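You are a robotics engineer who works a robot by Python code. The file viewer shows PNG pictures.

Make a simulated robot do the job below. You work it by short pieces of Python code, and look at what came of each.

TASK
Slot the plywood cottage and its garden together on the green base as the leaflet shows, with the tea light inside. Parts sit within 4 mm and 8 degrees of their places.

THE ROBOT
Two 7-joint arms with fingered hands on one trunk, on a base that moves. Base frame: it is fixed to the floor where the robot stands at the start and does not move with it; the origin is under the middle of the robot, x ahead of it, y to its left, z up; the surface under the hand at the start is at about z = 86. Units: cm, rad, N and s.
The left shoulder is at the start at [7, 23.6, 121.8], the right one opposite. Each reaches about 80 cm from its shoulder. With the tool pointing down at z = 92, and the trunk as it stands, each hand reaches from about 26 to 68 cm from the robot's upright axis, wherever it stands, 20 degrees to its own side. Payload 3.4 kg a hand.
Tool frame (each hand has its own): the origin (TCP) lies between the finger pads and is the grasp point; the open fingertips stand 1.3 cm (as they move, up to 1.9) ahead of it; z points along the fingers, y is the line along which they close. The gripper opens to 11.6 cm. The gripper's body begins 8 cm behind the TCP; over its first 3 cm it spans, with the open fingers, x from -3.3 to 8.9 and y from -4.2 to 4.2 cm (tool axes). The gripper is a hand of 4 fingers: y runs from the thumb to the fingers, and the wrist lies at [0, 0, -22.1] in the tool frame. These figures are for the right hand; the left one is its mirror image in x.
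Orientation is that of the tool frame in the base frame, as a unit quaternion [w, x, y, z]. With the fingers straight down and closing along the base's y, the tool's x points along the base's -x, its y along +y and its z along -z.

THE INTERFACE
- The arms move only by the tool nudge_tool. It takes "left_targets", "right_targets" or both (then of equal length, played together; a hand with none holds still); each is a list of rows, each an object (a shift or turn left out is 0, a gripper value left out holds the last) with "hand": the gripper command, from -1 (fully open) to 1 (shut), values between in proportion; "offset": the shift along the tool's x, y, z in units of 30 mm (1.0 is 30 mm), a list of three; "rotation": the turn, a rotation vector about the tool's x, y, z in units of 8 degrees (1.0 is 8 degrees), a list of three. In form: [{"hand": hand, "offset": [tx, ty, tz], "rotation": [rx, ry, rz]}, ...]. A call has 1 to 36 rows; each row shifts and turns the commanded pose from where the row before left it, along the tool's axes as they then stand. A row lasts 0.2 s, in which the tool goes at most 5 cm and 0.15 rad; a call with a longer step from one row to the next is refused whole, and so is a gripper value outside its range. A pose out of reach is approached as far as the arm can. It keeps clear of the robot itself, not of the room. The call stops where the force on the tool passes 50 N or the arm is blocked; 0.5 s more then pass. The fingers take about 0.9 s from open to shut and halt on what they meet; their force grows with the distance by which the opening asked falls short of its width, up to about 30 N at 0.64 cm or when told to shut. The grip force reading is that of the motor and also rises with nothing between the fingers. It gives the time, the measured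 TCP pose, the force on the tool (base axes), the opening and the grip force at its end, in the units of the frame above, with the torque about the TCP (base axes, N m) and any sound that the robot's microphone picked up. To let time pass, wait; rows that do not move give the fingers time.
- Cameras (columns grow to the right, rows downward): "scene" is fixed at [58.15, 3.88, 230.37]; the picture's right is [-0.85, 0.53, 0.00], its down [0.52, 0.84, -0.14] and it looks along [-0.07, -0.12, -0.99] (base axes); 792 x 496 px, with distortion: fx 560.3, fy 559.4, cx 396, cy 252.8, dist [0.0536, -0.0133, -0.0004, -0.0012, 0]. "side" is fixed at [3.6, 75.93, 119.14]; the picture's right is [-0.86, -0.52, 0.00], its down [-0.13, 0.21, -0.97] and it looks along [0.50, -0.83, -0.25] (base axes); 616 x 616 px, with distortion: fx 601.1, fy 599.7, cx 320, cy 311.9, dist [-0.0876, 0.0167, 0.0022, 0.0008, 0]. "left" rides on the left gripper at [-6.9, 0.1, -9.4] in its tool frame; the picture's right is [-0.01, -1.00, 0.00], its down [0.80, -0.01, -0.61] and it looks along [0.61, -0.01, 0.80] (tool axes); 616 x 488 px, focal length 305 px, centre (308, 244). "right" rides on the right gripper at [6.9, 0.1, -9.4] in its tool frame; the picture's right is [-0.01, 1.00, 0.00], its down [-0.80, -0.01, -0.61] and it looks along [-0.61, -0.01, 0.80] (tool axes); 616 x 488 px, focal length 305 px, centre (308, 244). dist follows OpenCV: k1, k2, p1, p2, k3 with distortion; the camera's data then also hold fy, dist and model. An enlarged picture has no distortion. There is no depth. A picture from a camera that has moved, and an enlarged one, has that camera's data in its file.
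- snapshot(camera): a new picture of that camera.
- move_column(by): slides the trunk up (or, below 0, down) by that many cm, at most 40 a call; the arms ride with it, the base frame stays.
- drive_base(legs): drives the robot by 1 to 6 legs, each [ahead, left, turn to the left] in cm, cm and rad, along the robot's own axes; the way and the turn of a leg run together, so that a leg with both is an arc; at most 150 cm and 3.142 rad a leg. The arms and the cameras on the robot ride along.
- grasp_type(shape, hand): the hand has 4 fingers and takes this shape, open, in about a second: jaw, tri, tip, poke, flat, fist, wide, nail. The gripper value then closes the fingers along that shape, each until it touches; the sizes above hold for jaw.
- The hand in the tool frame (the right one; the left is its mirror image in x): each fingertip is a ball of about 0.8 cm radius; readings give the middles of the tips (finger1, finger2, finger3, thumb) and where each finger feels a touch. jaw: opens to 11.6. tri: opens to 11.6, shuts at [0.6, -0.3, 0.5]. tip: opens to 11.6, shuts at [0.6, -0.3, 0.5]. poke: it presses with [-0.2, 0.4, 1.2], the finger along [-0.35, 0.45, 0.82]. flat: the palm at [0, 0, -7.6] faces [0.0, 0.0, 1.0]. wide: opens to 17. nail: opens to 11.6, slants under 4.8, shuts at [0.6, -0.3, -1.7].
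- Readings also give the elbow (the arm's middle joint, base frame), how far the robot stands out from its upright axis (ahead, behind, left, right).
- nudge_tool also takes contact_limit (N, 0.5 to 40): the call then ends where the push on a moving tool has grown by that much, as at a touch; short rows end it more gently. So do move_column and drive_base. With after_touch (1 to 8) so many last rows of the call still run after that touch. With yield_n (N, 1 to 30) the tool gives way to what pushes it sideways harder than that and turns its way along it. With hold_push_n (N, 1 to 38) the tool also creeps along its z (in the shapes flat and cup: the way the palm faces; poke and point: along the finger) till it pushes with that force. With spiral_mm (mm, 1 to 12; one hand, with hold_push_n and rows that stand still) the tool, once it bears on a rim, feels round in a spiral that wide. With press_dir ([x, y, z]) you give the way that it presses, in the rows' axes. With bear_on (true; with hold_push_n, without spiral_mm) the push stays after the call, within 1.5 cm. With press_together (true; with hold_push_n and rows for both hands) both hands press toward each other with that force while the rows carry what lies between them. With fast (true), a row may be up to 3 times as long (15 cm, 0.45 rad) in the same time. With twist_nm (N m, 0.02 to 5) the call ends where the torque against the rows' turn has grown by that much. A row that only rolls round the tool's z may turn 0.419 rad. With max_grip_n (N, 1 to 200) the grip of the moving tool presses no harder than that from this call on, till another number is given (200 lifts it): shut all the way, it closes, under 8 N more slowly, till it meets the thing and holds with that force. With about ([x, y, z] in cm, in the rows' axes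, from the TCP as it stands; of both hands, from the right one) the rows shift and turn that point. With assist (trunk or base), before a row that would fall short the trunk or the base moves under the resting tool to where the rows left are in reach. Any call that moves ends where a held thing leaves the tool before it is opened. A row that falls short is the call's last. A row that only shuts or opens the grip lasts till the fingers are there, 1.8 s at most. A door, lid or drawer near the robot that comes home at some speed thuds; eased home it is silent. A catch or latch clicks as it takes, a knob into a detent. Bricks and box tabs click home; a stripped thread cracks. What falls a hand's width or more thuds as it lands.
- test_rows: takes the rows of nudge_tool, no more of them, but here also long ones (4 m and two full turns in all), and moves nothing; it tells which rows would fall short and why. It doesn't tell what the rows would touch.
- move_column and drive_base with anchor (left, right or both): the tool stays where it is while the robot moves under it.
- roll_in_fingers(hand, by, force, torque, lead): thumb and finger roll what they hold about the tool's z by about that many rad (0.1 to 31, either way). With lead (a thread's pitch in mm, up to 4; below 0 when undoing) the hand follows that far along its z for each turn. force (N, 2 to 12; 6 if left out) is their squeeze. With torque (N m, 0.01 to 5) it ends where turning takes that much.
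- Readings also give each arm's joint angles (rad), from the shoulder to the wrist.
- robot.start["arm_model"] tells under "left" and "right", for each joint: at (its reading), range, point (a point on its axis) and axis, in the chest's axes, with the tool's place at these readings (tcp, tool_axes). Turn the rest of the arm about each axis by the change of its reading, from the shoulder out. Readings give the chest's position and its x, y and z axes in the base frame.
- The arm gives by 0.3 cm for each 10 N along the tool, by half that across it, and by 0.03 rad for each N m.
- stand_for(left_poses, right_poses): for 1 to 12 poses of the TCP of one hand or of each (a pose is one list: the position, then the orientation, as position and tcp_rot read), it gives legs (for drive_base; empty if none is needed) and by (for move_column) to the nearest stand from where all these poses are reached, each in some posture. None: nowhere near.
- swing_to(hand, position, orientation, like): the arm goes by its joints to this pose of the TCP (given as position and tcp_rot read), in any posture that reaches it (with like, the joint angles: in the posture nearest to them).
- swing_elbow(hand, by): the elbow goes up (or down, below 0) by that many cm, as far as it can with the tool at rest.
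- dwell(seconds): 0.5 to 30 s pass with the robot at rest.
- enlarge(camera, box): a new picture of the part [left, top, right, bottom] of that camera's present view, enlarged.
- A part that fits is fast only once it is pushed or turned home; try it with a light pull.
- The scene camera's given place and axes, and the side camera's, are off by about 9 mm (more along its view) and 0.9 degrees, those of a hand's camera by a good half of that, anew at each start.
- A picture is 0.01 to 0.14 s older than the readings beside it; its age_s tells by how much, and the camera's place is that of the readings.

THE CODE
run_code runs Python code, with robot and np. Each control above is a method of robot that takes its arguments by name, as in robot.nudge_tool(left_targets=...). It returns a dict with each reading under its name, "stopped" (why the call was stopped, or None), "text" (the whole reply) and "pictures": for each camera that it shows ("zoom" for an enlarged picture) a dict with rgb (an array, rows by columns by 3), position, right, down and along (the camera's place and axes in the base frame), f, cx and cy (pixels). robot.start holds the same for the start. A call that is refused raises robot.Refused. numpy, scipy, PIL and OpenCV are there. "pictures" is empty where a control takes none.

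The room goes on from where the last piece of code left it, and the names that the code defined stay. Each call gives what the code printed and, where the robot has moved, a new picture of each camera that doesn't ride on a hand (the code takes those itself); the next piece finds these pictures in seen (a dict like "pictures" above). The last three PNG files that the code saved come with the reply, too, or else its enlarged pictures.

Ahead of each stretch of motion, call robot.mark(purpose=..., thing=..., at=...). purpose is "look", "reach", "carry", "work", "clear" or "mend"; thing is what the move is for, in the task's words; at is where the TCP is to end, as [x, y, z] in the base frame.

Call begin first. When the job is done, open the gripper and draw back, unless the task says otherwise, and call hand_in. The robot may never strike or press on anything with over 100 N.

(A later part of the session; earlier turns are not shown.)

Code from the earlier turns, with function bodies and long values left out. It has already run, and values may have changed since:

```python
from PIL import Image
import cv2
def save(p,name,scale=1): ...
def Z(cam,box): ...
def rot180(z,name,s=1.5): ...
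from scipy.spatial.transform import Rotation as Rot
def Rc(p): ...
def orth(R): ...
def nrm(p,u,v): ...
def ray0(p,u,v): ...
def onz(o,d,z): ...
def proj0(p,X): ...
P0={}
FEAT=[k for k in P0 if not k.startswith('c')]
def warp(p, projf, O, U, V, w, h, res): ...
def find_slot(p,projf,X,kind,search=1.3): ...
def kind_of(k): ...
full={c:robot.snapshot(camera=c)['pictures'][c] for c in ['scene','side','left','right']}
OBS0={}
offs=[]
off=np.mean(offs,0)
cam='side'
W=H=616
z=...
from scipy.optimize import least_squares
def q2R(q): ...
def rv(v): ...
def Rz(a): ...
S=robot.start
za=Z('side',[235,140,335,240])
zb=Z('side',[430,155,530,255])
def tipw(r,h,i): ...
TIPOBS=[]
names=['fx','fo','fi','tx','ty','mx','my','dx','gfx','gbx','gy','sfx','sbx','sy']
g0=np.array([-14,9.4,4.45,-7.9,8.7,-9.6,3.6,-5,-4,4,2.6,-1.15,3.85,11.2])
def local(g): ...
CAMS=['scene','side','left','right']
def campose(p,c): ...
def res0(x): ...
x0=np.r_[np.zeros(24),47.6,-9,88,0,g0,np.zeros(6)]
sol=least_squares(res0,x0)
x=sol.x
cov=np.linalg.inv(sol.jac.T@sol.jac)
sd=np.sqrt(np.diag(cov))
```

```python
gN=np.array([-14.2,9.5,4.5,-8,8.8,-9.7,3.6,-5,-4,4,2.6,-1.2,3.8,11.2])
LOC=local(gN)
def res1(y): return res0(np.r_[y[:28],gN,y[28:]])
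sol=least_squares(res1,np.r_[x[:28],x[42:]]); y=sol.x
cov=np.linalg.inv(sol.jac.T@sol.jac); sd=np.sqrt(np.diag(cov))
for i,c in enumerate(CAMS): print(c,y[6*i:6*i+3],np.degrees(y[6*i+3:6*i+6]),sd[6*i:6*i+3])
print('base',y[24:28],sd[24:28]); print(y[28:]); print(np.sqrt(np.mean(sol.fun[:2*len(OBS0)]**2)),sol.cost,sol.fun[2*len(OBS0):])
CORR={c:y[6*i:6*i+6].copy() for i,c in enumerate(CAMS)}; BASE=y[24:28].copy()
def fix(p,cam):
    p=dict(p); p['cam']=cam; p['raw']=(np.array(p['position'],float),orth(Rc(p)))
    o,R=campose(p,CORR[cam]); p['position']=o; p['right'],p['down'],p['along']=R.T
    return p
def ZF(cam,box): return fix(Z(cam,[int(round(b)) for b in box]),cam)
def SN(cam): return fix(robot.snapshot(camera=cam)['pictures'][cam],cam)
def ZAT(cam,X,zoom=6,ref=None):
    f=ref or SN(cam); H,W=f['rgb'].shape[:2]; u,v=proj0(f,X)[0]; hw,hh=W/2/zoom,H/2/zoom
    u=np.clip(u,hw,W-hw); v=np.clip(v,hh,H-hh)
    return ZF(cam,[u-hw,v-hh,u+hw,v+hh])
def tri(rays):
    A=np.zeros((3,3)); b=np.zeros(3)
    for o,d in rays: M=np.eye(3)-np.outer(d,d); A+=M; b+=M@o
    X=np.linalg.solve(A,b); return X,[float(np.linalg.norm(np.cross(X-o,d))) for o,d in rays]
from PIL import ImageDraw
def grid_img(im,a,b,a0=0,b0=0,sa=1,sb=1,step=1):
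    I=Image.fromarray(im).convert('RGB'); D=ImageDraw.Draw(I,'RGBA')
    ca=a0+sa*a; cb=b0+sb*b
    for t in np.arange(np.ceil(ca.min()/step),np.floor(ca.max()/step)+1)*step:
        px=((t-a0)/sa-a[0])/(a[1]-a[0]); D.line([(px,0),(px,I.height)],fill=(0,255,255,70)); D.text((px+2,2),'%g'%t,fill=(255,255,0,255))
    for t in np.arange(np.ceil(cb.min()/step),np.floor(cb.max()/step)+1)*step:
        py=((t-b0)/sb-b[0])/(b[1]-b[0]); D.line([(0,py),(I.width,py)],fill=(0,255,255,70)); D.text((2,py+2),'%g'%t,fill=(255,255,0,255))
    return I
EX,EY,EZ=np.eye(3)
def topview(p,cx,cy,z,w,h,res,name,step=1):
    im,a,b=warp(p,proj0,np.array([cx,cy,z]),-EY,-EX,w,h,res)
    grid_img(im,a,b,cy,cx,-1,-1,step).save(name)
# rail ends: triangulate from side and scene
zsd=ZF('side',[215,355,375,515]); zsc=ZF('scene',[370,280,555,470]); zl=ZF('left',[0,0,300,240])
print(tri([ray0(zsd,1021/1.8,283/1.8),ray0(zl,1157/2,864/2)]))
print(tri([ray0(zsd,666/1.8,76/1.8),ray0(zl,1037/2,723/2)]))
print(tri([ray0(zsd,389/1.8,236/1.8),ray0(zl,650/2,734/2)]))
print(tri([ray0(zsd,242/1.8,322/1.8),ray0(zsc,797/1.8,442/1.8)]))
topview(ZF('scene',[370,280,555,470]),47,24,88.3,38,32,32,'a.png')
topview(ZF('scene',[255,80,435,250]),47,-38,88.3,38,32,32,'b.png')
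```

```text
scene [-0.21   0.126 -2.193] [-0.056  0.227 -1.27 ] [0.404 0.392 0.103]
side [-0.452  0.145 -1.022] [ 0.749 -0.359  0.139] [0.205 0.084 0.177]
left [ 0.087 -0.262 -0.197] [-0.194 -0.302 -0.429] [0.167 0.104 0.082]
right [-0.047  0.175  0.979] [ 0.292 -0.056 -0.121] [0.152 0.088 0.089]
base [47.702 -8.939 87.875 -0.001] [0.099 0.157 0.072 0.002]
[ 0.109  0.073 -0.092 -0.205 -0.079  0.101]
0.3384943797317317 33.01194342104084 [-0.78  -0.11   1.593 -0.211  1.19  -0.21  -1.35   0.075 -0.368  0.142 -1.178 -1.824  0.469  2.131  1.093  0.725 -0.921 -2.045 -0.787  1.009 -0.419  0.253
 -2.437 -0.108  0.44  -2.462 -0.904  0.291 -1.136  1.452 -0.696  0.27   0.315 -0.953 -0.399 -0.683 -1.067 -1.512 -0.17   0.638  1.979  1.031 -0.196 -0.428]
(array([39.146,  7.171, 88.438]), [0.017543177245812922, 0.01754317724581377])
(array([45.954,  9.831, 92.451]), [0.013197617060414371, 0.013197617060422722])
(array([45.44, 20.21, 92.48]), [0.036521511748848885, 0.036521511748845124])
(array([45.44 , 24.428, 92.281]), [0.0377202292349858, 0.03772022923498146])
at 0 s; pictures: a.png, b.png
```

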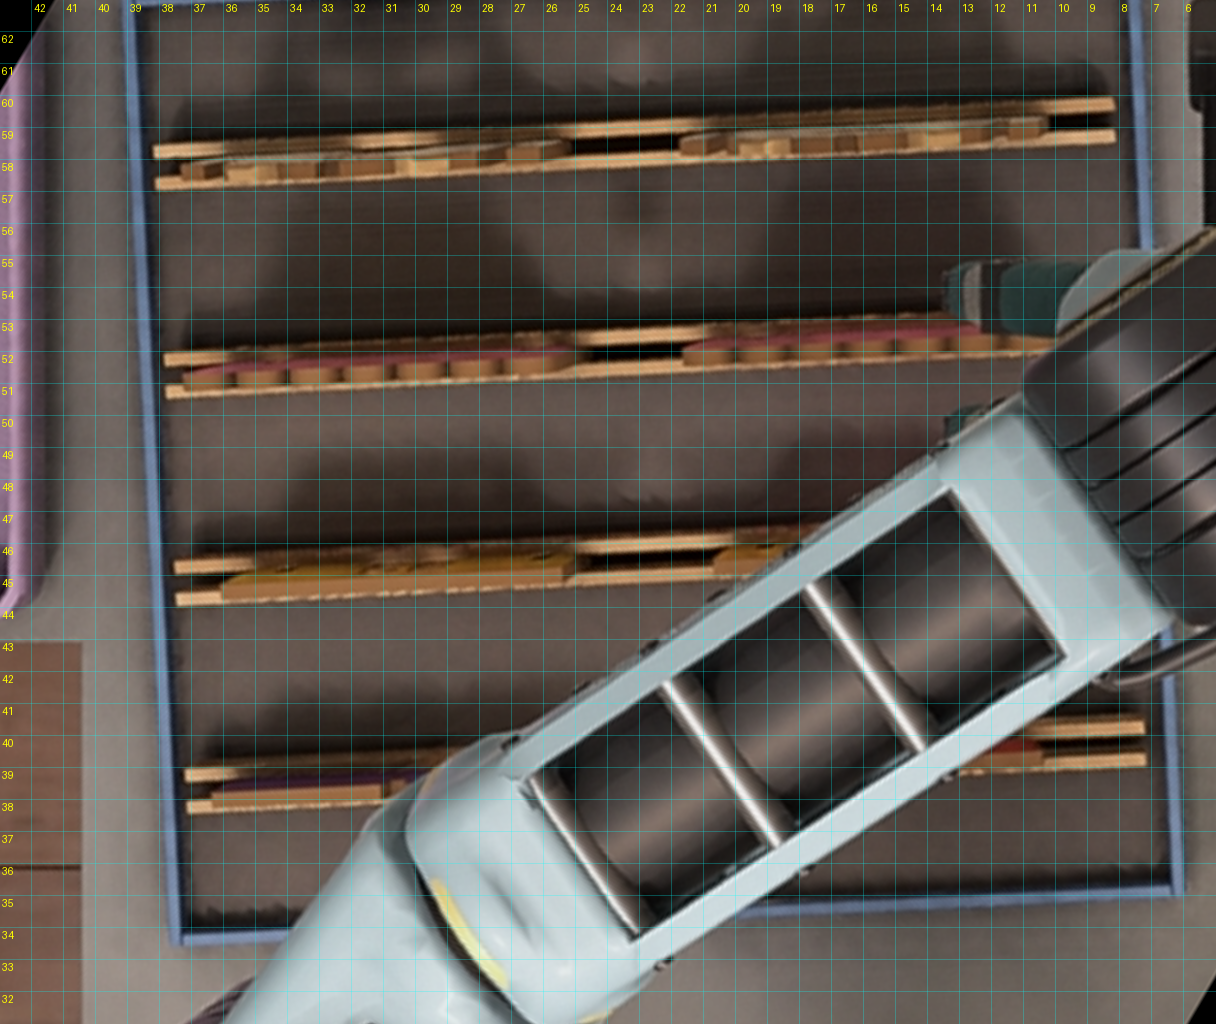

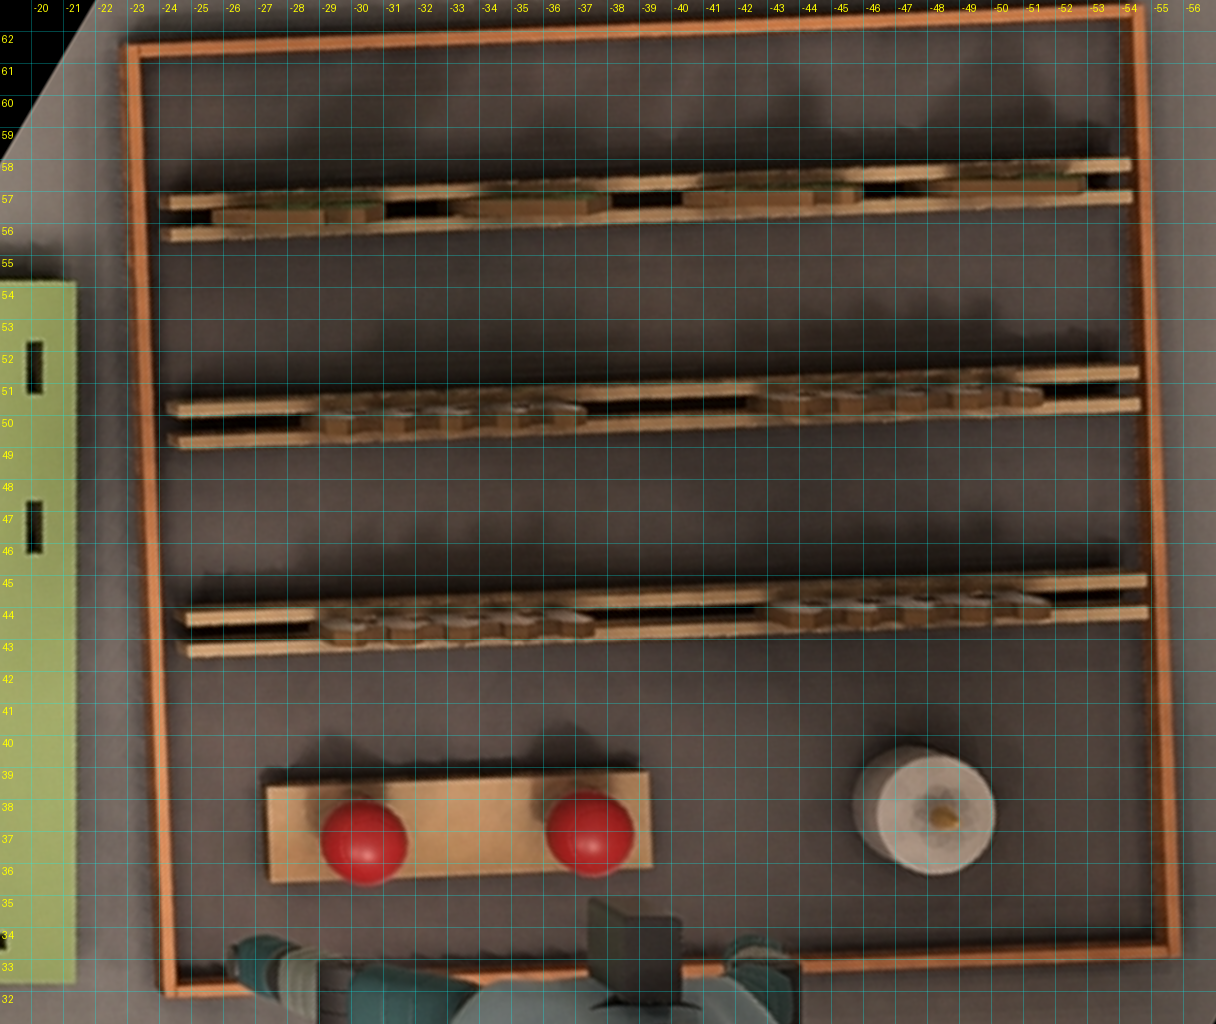

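```python
aL=np.radians(2.8); aR=np.radians(2.25)
nL=Rz(aL)@EX; sL=Rz(aL)@EY; nR=Rz(aR)@EX; sR=Rz(aR)@EY
ROWL=[np.array([58.465,23.2,0])-6.5*i*nL for i in range(4)]
ROWR=[np.array([56.74,-39.32,0])-6.5*i*nR for i in range(3)]
print(ROWL,ROWR)
def faceview(p,O,n,s,s0,z0,w,h,res,name,off=-0.25,step=1):
    im,a,b=warp(p,proj0,O+n*off+s*s0+EZ*z0,-s,-EZ,w,h,res)
    I=grid_img(im,a,b,s0,z0,-1,-1,step)
    if name: I.save(name)
    return I
fs=SN('side')
faceview(ZAT('side',ROWL[0]+sL*7.5+EZ*93,3.8,fs),ROWL[0],nL,sL,7.5,93.5,14,13,80,'a.png')
faceview(ZAT('side',ROWL[0]-sL*7.5+EZ*93,4.2,fs),ROWL[0],nL,sL,-7.5,93.5,14,13,80,'b.png')
faceview(ZAT('side',ROWL[1]+sL*7.5+EZ*92,4,fs),ROWL[1],nL,sL,7.5,92,14,11,80,'c.png')
```

```text
[array([58.465, 23.2  ,  0.   ]), array([51.973, 22.882,  0.   ]), array([45.481, 22.565,  0.   ]), array([38.988, 22.247,  0.   ])] [array([ 56.74, -39.32,   0.  ]), array([ 50.245, -39.575,   0.   ]), array([ 43.75, -39.83,   0.  ])]
at 0 s; pictures: a.png, b.png, c.png
```

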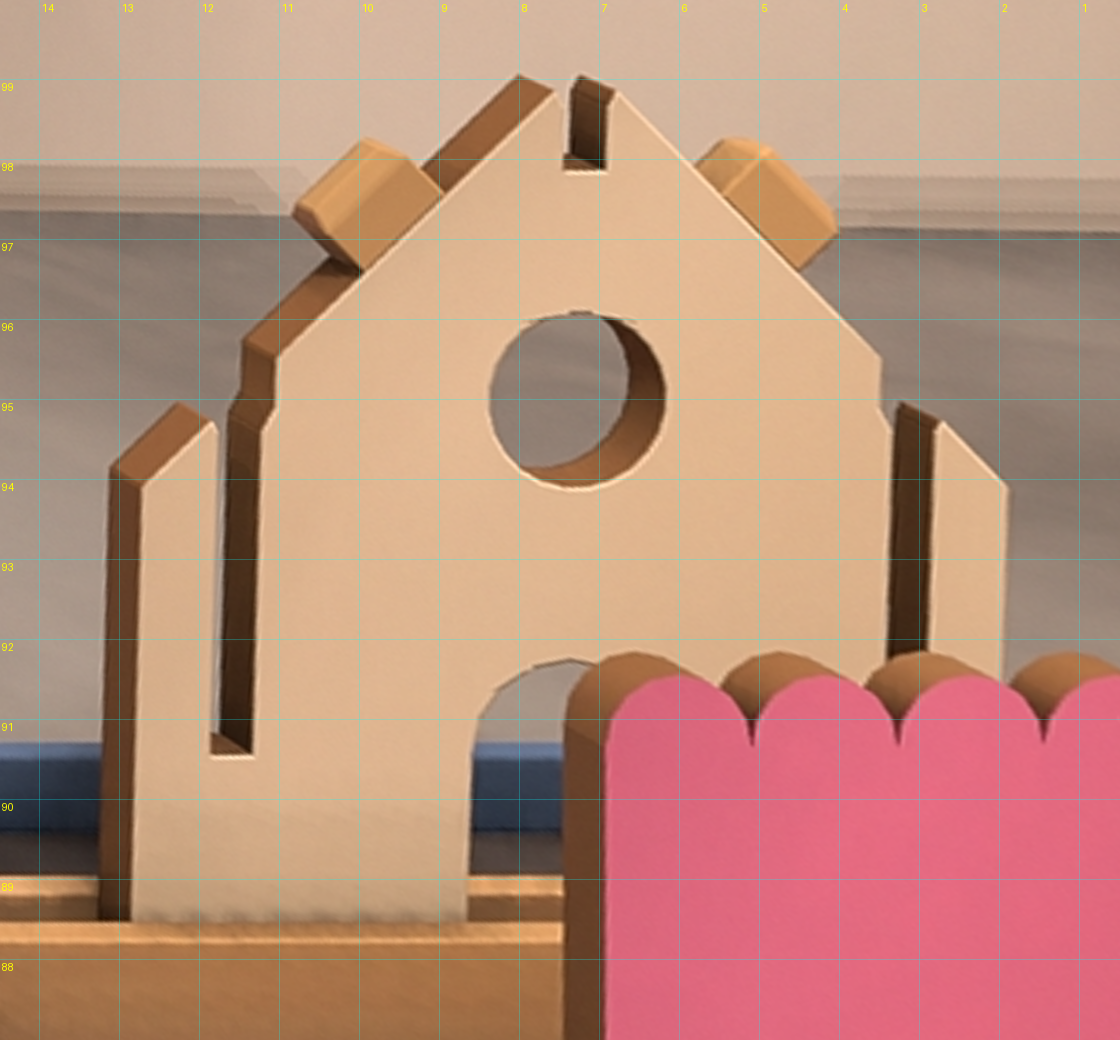

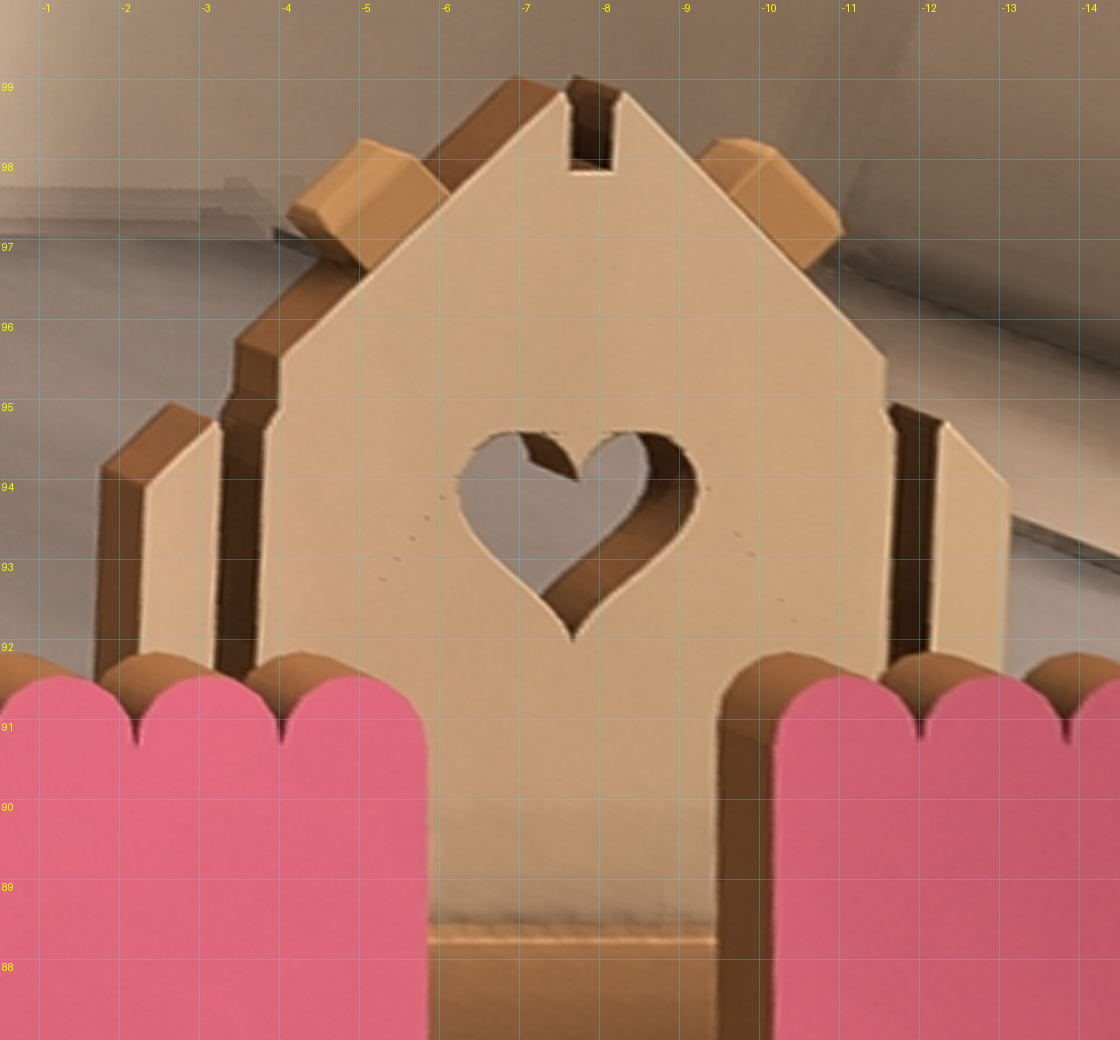

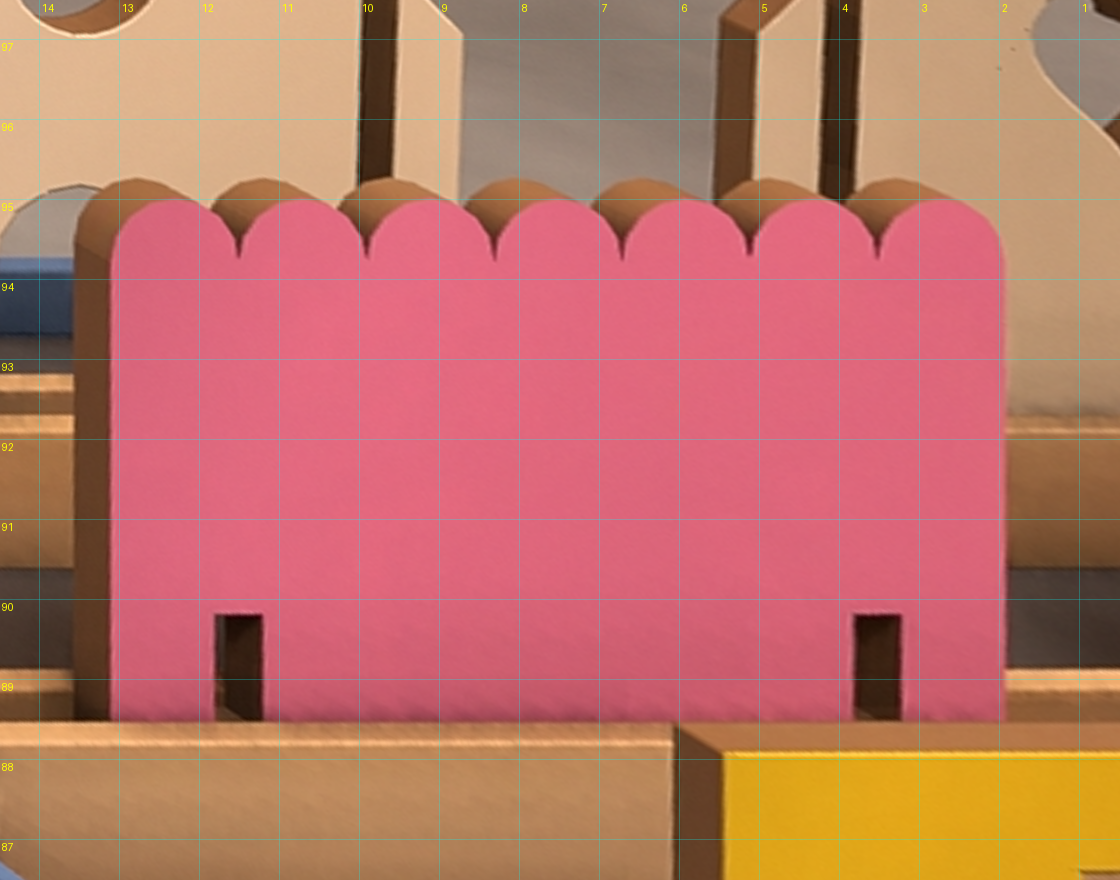

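```python
def stack(ims,name,horizontal=False):
    if horizontal:
        W=sum(i.width for i in ims); H=max(i.height for i in ims); I=Image.new('RGB',(W,H)); o=0
        for i in ims: I.paste(i,(o,0)); o+=i.width
    else:
        W=max(i.width for i in ims); H=sum(i.height for i in ims); I=Image.new('RGB',(W,H)); o=0
        for i in ims: I.paste(i,(0,o)); o+=i.height
    I.save(name)
stack([faceview(ZAT('side',ROWL[2]+sL*s+EZ*90,4.5,fs),ROWL[2],nL,sL,s,90.5,14,6.5,80,None) for s in(7.5,-7.5)],'a.png')
stack([faceview(ZAT('side',ROWL[3]+sL*s+EZ*90,4.5,fs),ROWL[3],nL,sL,s,89.5,14,7,80,None) for s in(8,-7.5)],'b.png')
faceview(ZAT('side',ROWL[1]-sL*7.5+EZ*92,4.5,fs),ROWL[1],nL,sL,-7.5,92,14,9,80,'c.png')
```

```text
at 0 s; pictures: a.png, b.png, c.png
```

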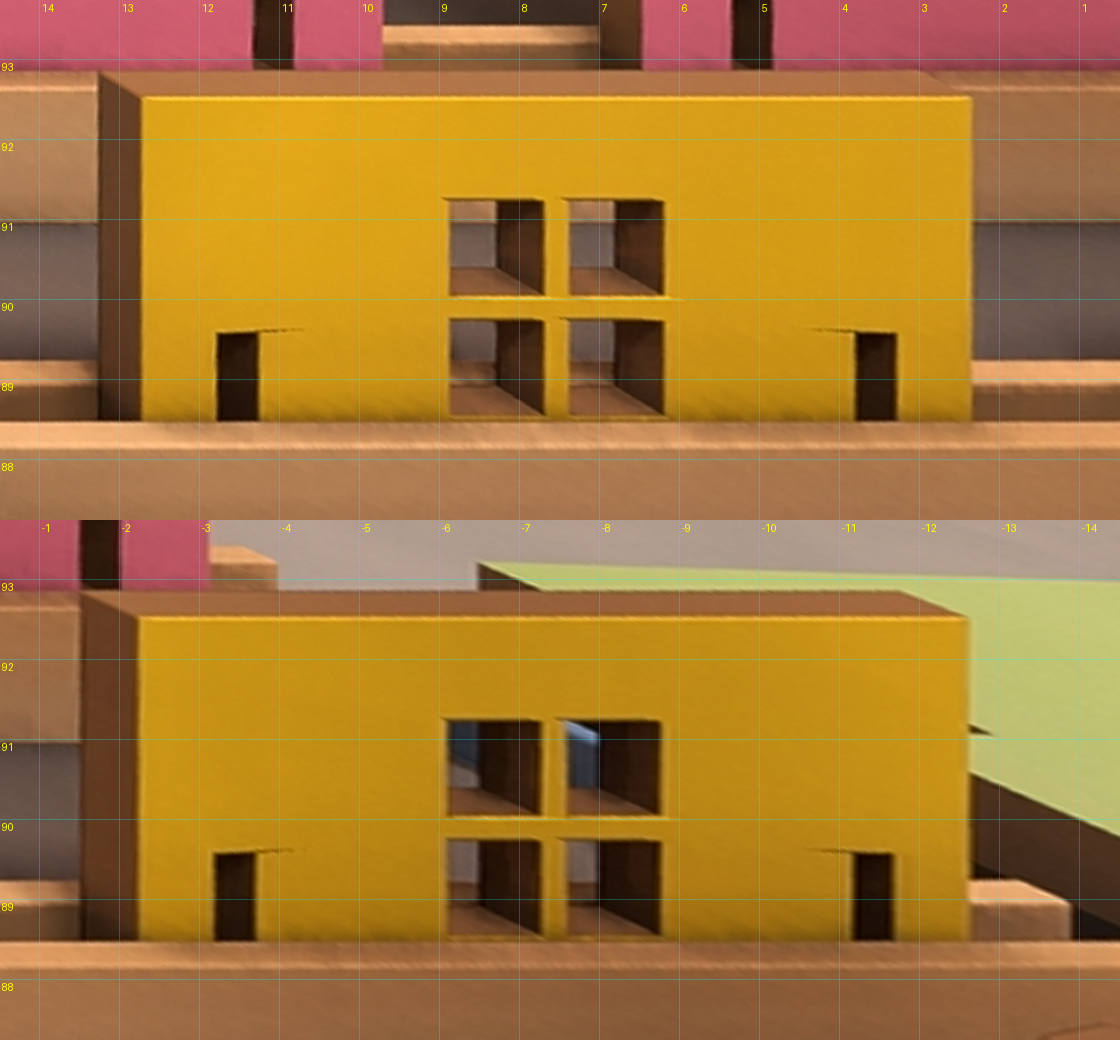

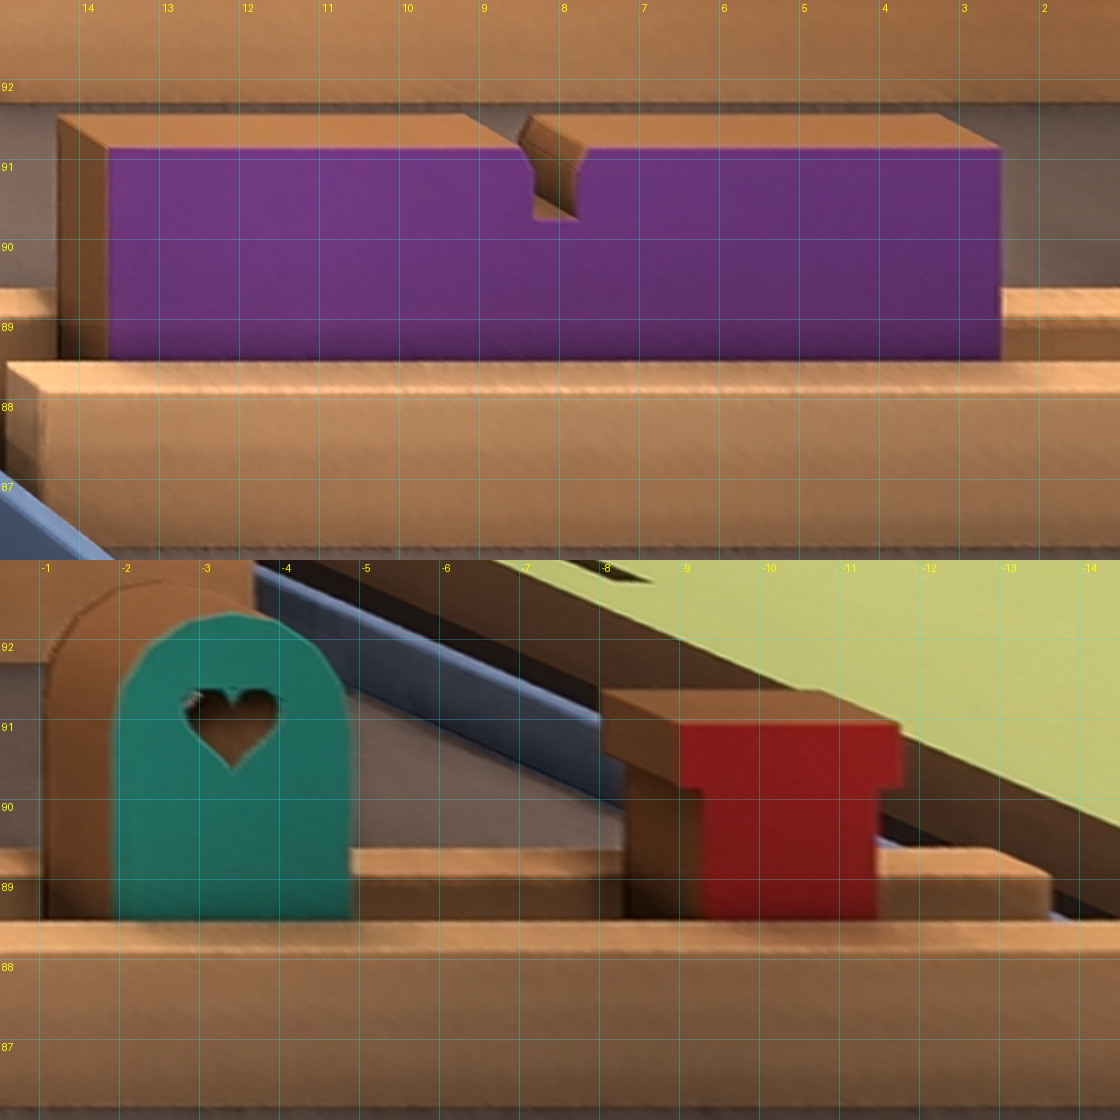

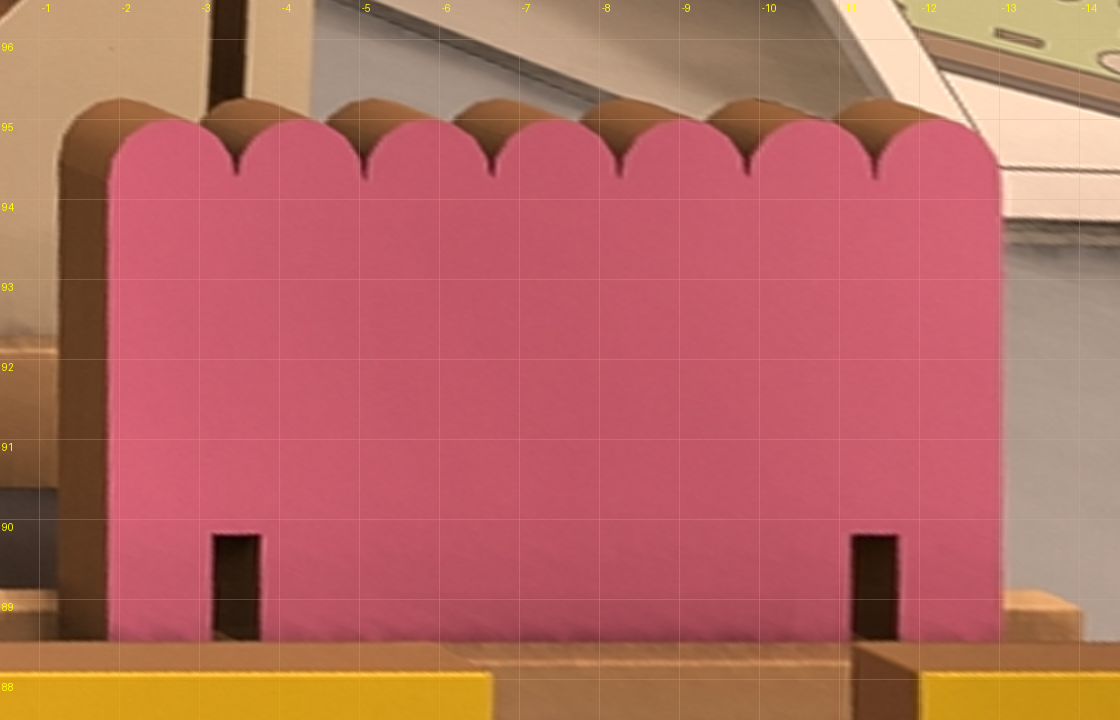

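```python
fr=SN('right')
stack([faceview(ZAT('right',ROWR[0]+sR*s+EZ*91,4.5,fr),ROWR[0],nR,sR,s,92,15,9,70,None) for s in(7.5,-6)],'a.png')
stack([faceview(ZAT('side',ROWR[0]+sR*s+EZ*91,6,fs),ROWR[0],nR,sR,s,92,15,9,70,None) for s in(7.5,-7.5)],'b.png')
stack([faceview(ZAT('right',ROWR[i]+sR*7+EZ*90,4.5,fr),ROWR[i],nR,sR,7,89.5,12,6,80,None) for i in(1,2)],'c.png')
```

```text
at 0 s; pictures: a.png, b.png, c.png
```

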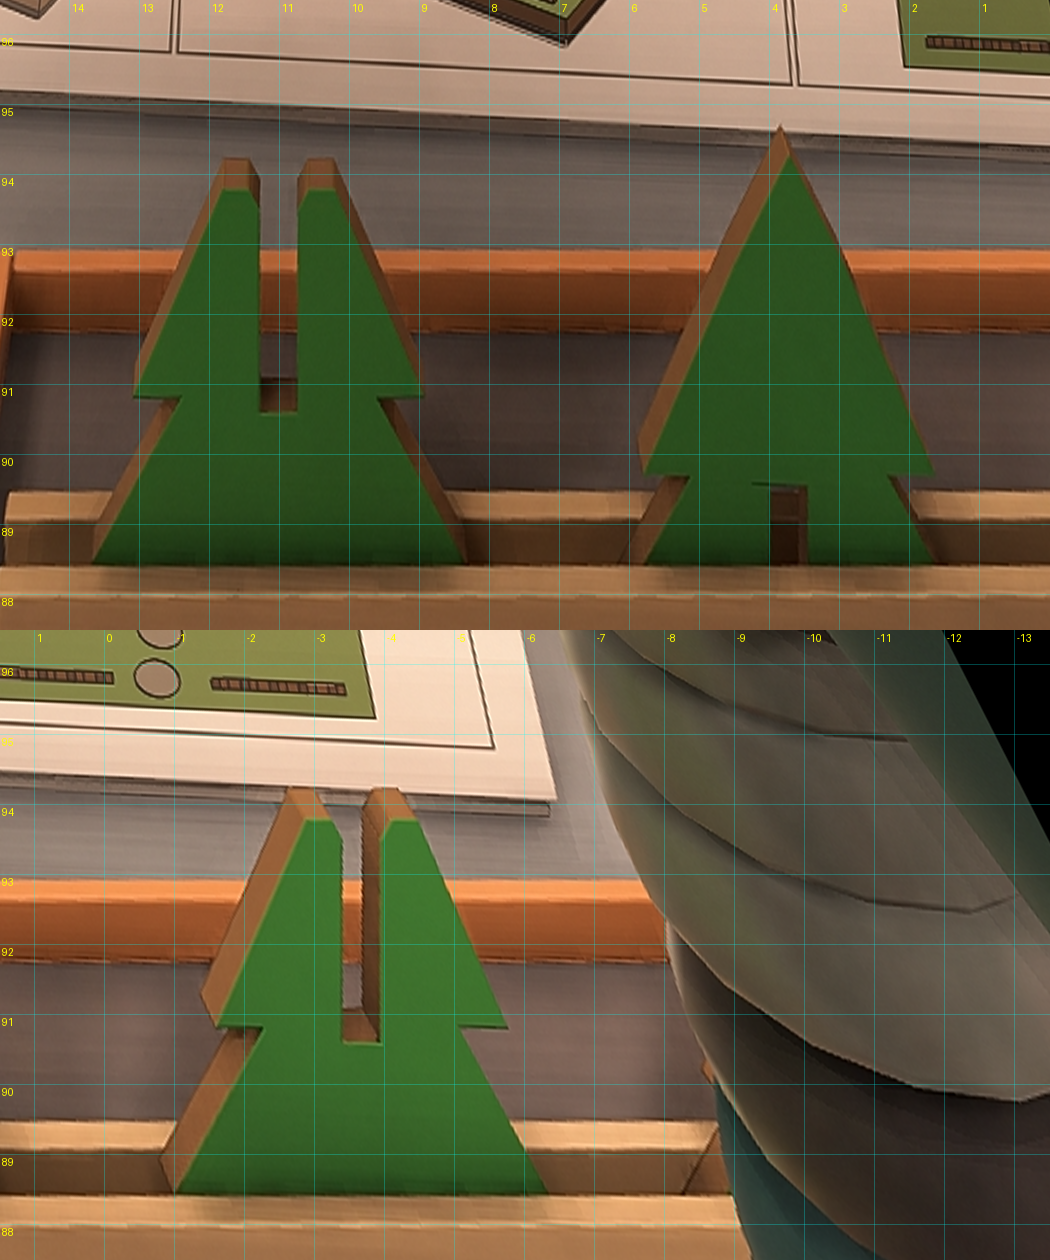

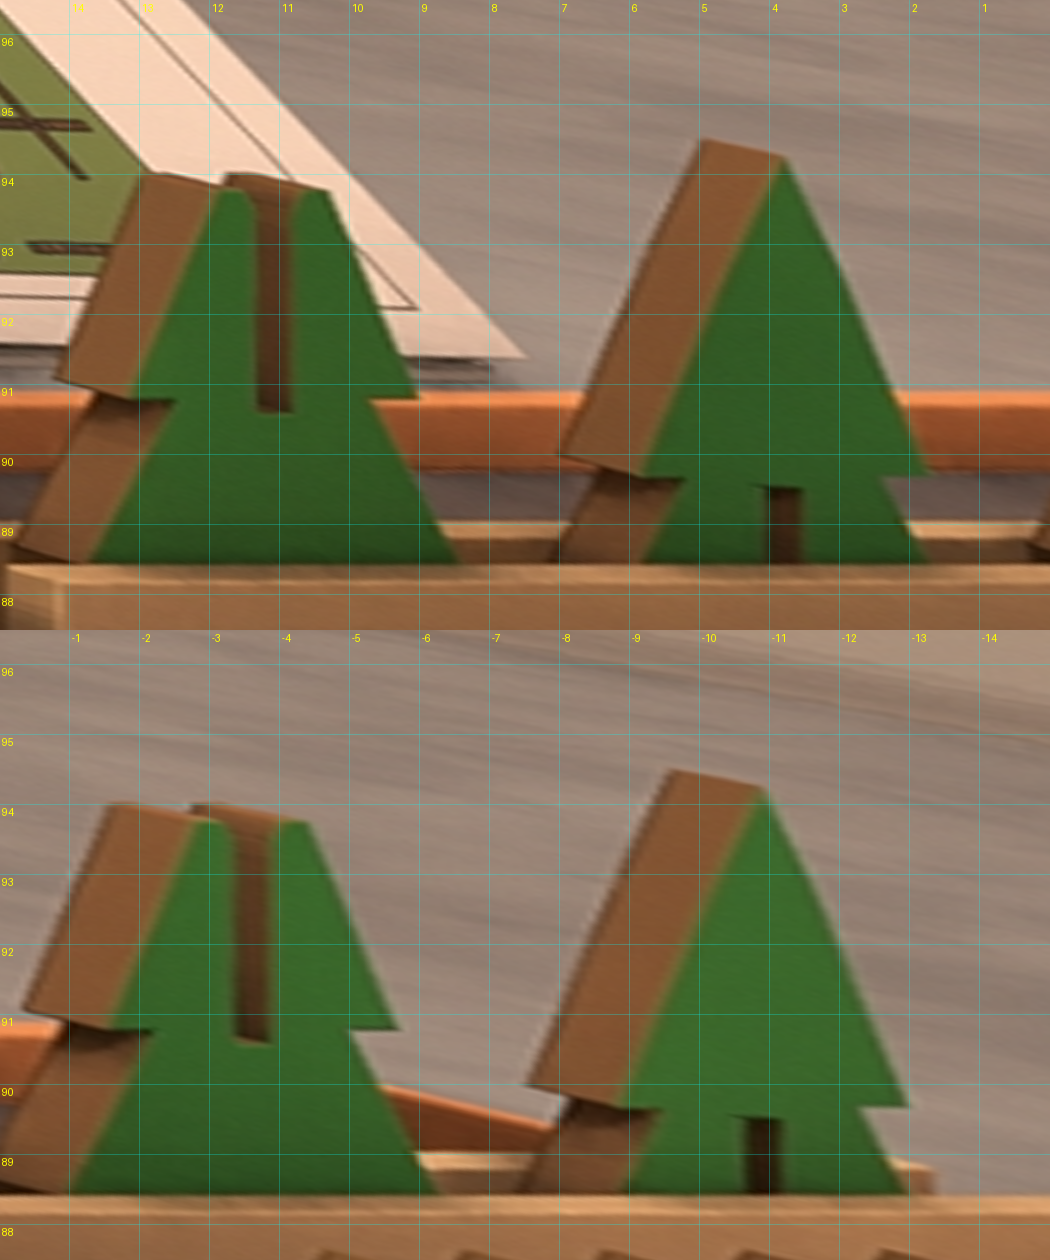

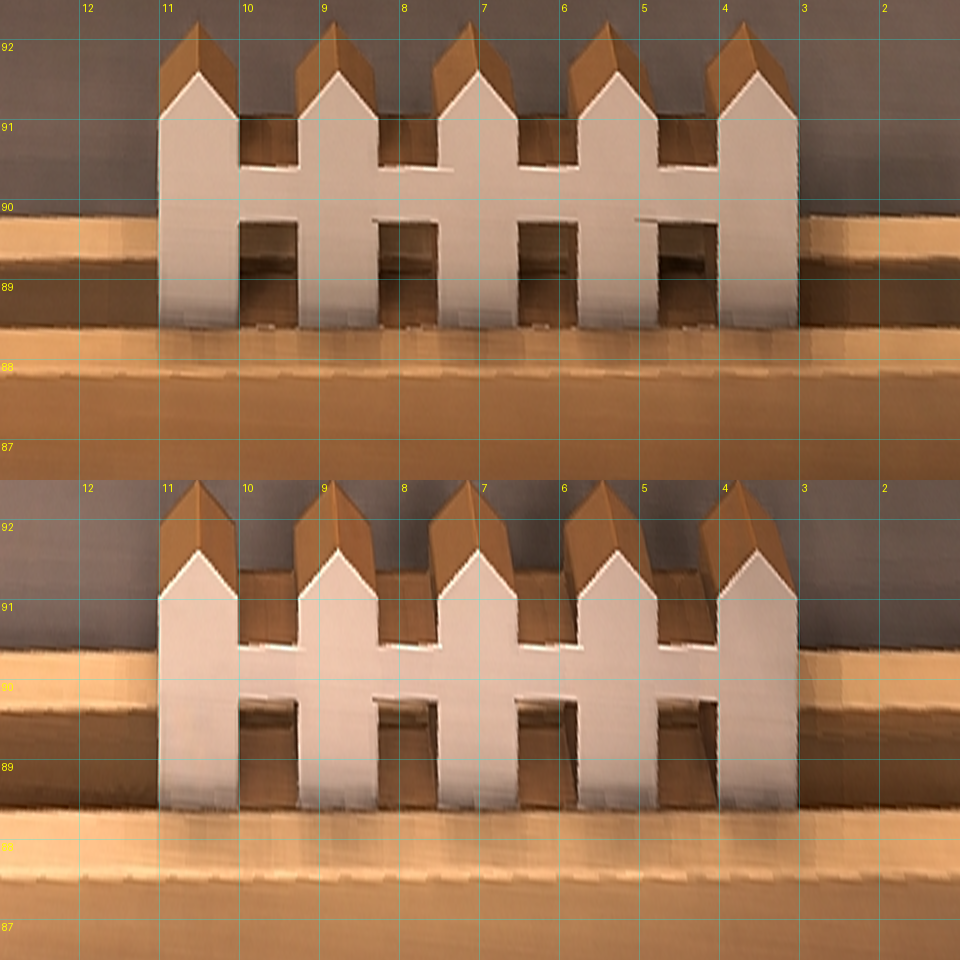

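```python
fsc=SN('scene')
TEA=np.array([37.9,-47.5,0])
stack([faceview(ZAT('side',TEA+EZ*88,6,fs),TEA,None or np.zeros(3),Rz(np.arctan2(-123.4,34.3))@EY,0,88.5,8,6,90,None),
       faceview(ZAT('side',np.array([37.2,-29.8,89]),6,fs),np.array([37.2,-29.8,0]),np.zeros(3),Rz(np.arctan2(-105.7,33.6))@EY,-1,89,8,6,90,None)],'a.png')
topview(ZAT('right',TEA+EZ*88,5,fr),37.9,-47.5,88.9,8,8,100,'b.png')
def Rtool(yaw):  # fingers down; yaw = heading of tool y from +Y
    return Rz(yaw)@np.diag([-1.,1,-1])
def R2q(R):
    q=Rot.from_matrix(R).as_quat(); return [float(q[3]),float(q[0]),float(q[1]),float(q[2])]
def row(p0,R0,p1,R1,g=None):
    r={'offset':[float(v) for v in R0.T@(p1-p0)/3],'rotation':[float(v) for v in Rot.from_matrix(R0.T@R1).as_rotvec()/np.radians(8)]}
    if g is not None: r['hand']=float(g)
    return r
CMD={h:[np.array(S[h+'_position']),Rtool(0)] for h in('left','right')}
def test(h,poses):
    p,R=CMD[h]; rows=[]
    for q,Q in poses:
        q=np.array(q,float); rows.append(row(p,R,q,Q)); p,R=q,Q
    r=robot.test_rows(**{h+'_targets':rows}); return r
d=np.radians
for sg in (1,-1):
    r=test('left',[([58.8,15.7,104],Rtool(sg*d(90)+aL)),([58.8,15.7,96],Rtool(sg*d(90)+aL)),([58.8,15.7,106],Rtool(sg*d(90)+aL)),([51.7,-8.9,104],Rtool(sg*d(90))),([51.7,-8.9,96],Rtool(sg*d(90))),([51.7,-8.9,104],Rtool(sg*d(90))),([58.1,30.7,104],Rtool(sg*d(90)+aL)),([58.1,30.7,96],Rtool(sg*d(90)+aL))])
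    print(sg,r)
for sg in (1,-1):
    r=test('right',[([57.2,-50.2,100],Rtool(sg*d(90)+aR)),([57.2,-50.2,92],Rtool(sg*d(90)+aR))]); print(sg,r)
```

```text
1 {'stopped': None, 'text': 'every row is in reach\nleft fingertips at the last pose, as now bent (base frame): [[51.4, 32.4, 95.4], [51.6, 28.6, 95.4], [64.7, 29.3, 95.4], [64.6, 33.1, 95.4]]', 'every row is in reach': '', 'left fingertips at the last pose, as now bent (base frame)': [[51.4, 32.4, 95.4], [51.6, 28.6, 95.4], [64.7, 29.3, 95.4], [64.6, 33.1, 95.4]], 'pictures': {}}
-1 {'stopped': None, 'text': 'every row is in reach\nleft fingertips at the last pose, as now bent (base frame): [[64.7, 29.3, 95.4], [64.6, 33.1, 95.4], [51.4, 32.4, 95.4], [51.6, 28.6, 95.4]]', 'every row is in reach': '', 'left fingertips at the last pose, as now bent (base frame)': [[64.7, 29.3, 95.4], [64.6, 33.1, 95.4], [51.4, 32.4, 95.4], [51.6, 28.6, 95.4]], 'pictures': {}}
1 {'stopped': None, 'text': 'right hand would fall short: row 2 (row 2: joint 1, 2 at its end (1 is at the shoulder); short by 8.0 cm and 0.0 rad; another posture of the arm reaches the last pose; with assist the robot looks for a place from which the rows are in reach)\nright fingertips at the last pose, as now bent (base frame): [[50.4, -52.3, 91.7], [50.3, -48.5, 91.7], [63.4, -48.0, 91.7], [63.6, -51.8, 91.7]]', 'right hand would fall short': 'row 2 (row 2: joint 1, 2 at its end (1 is at the shoulder); short by 8.0 cm and 0.0 rad; another posture of the arm reaches the last pose; with assist the robot looks for a place from which the rows are in reach)', 'right fingertips at the last pose, as now bent (base frame)': [[50.4, -52.3, 91.7], [50.3, -48.5, 91.7], [63.4, -48.0, 91.7], [63.6, -51.8, 91.7]], 'pictures': {}}
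-1 {'stopped': None, 'text': 'right hand would fall short: row 2 (row 2: joint 1, 2 at its end (1 is at the shoulder); short by 8.0 cm and 0.0 rad; another posture of the arm reaches the last pose; with assist the robot looks for a place from which the rows are in reach)\nright fingertips at the last pose, as now bent (base frame): [[63.4, -48.0, 91.7], [63.6, -51.8, 91.7], [50.4, -52.3, 91.7], [50.3, -48.5, 91.7]]', 'right hand would fall short': 'row 2 (row 2: joint 1, 2 at its end (1 is at the shoulder); short by 8.0 cm and 0.0 rad; another posture of the arm reaches the last pose; with assist the robot looks for a place from which the rows are in reach)', 'right fingertips at the last pose, as now bent (base frame)': [[63.4, -48.0, 91.7], [63.6, -51.8, 91.7], [50.4, -52.3, 91.7], [50.3, -48.5, 91.7]], 'pictures': {}}
at 0 s; pictures: scene, side, a.png, b.png
```

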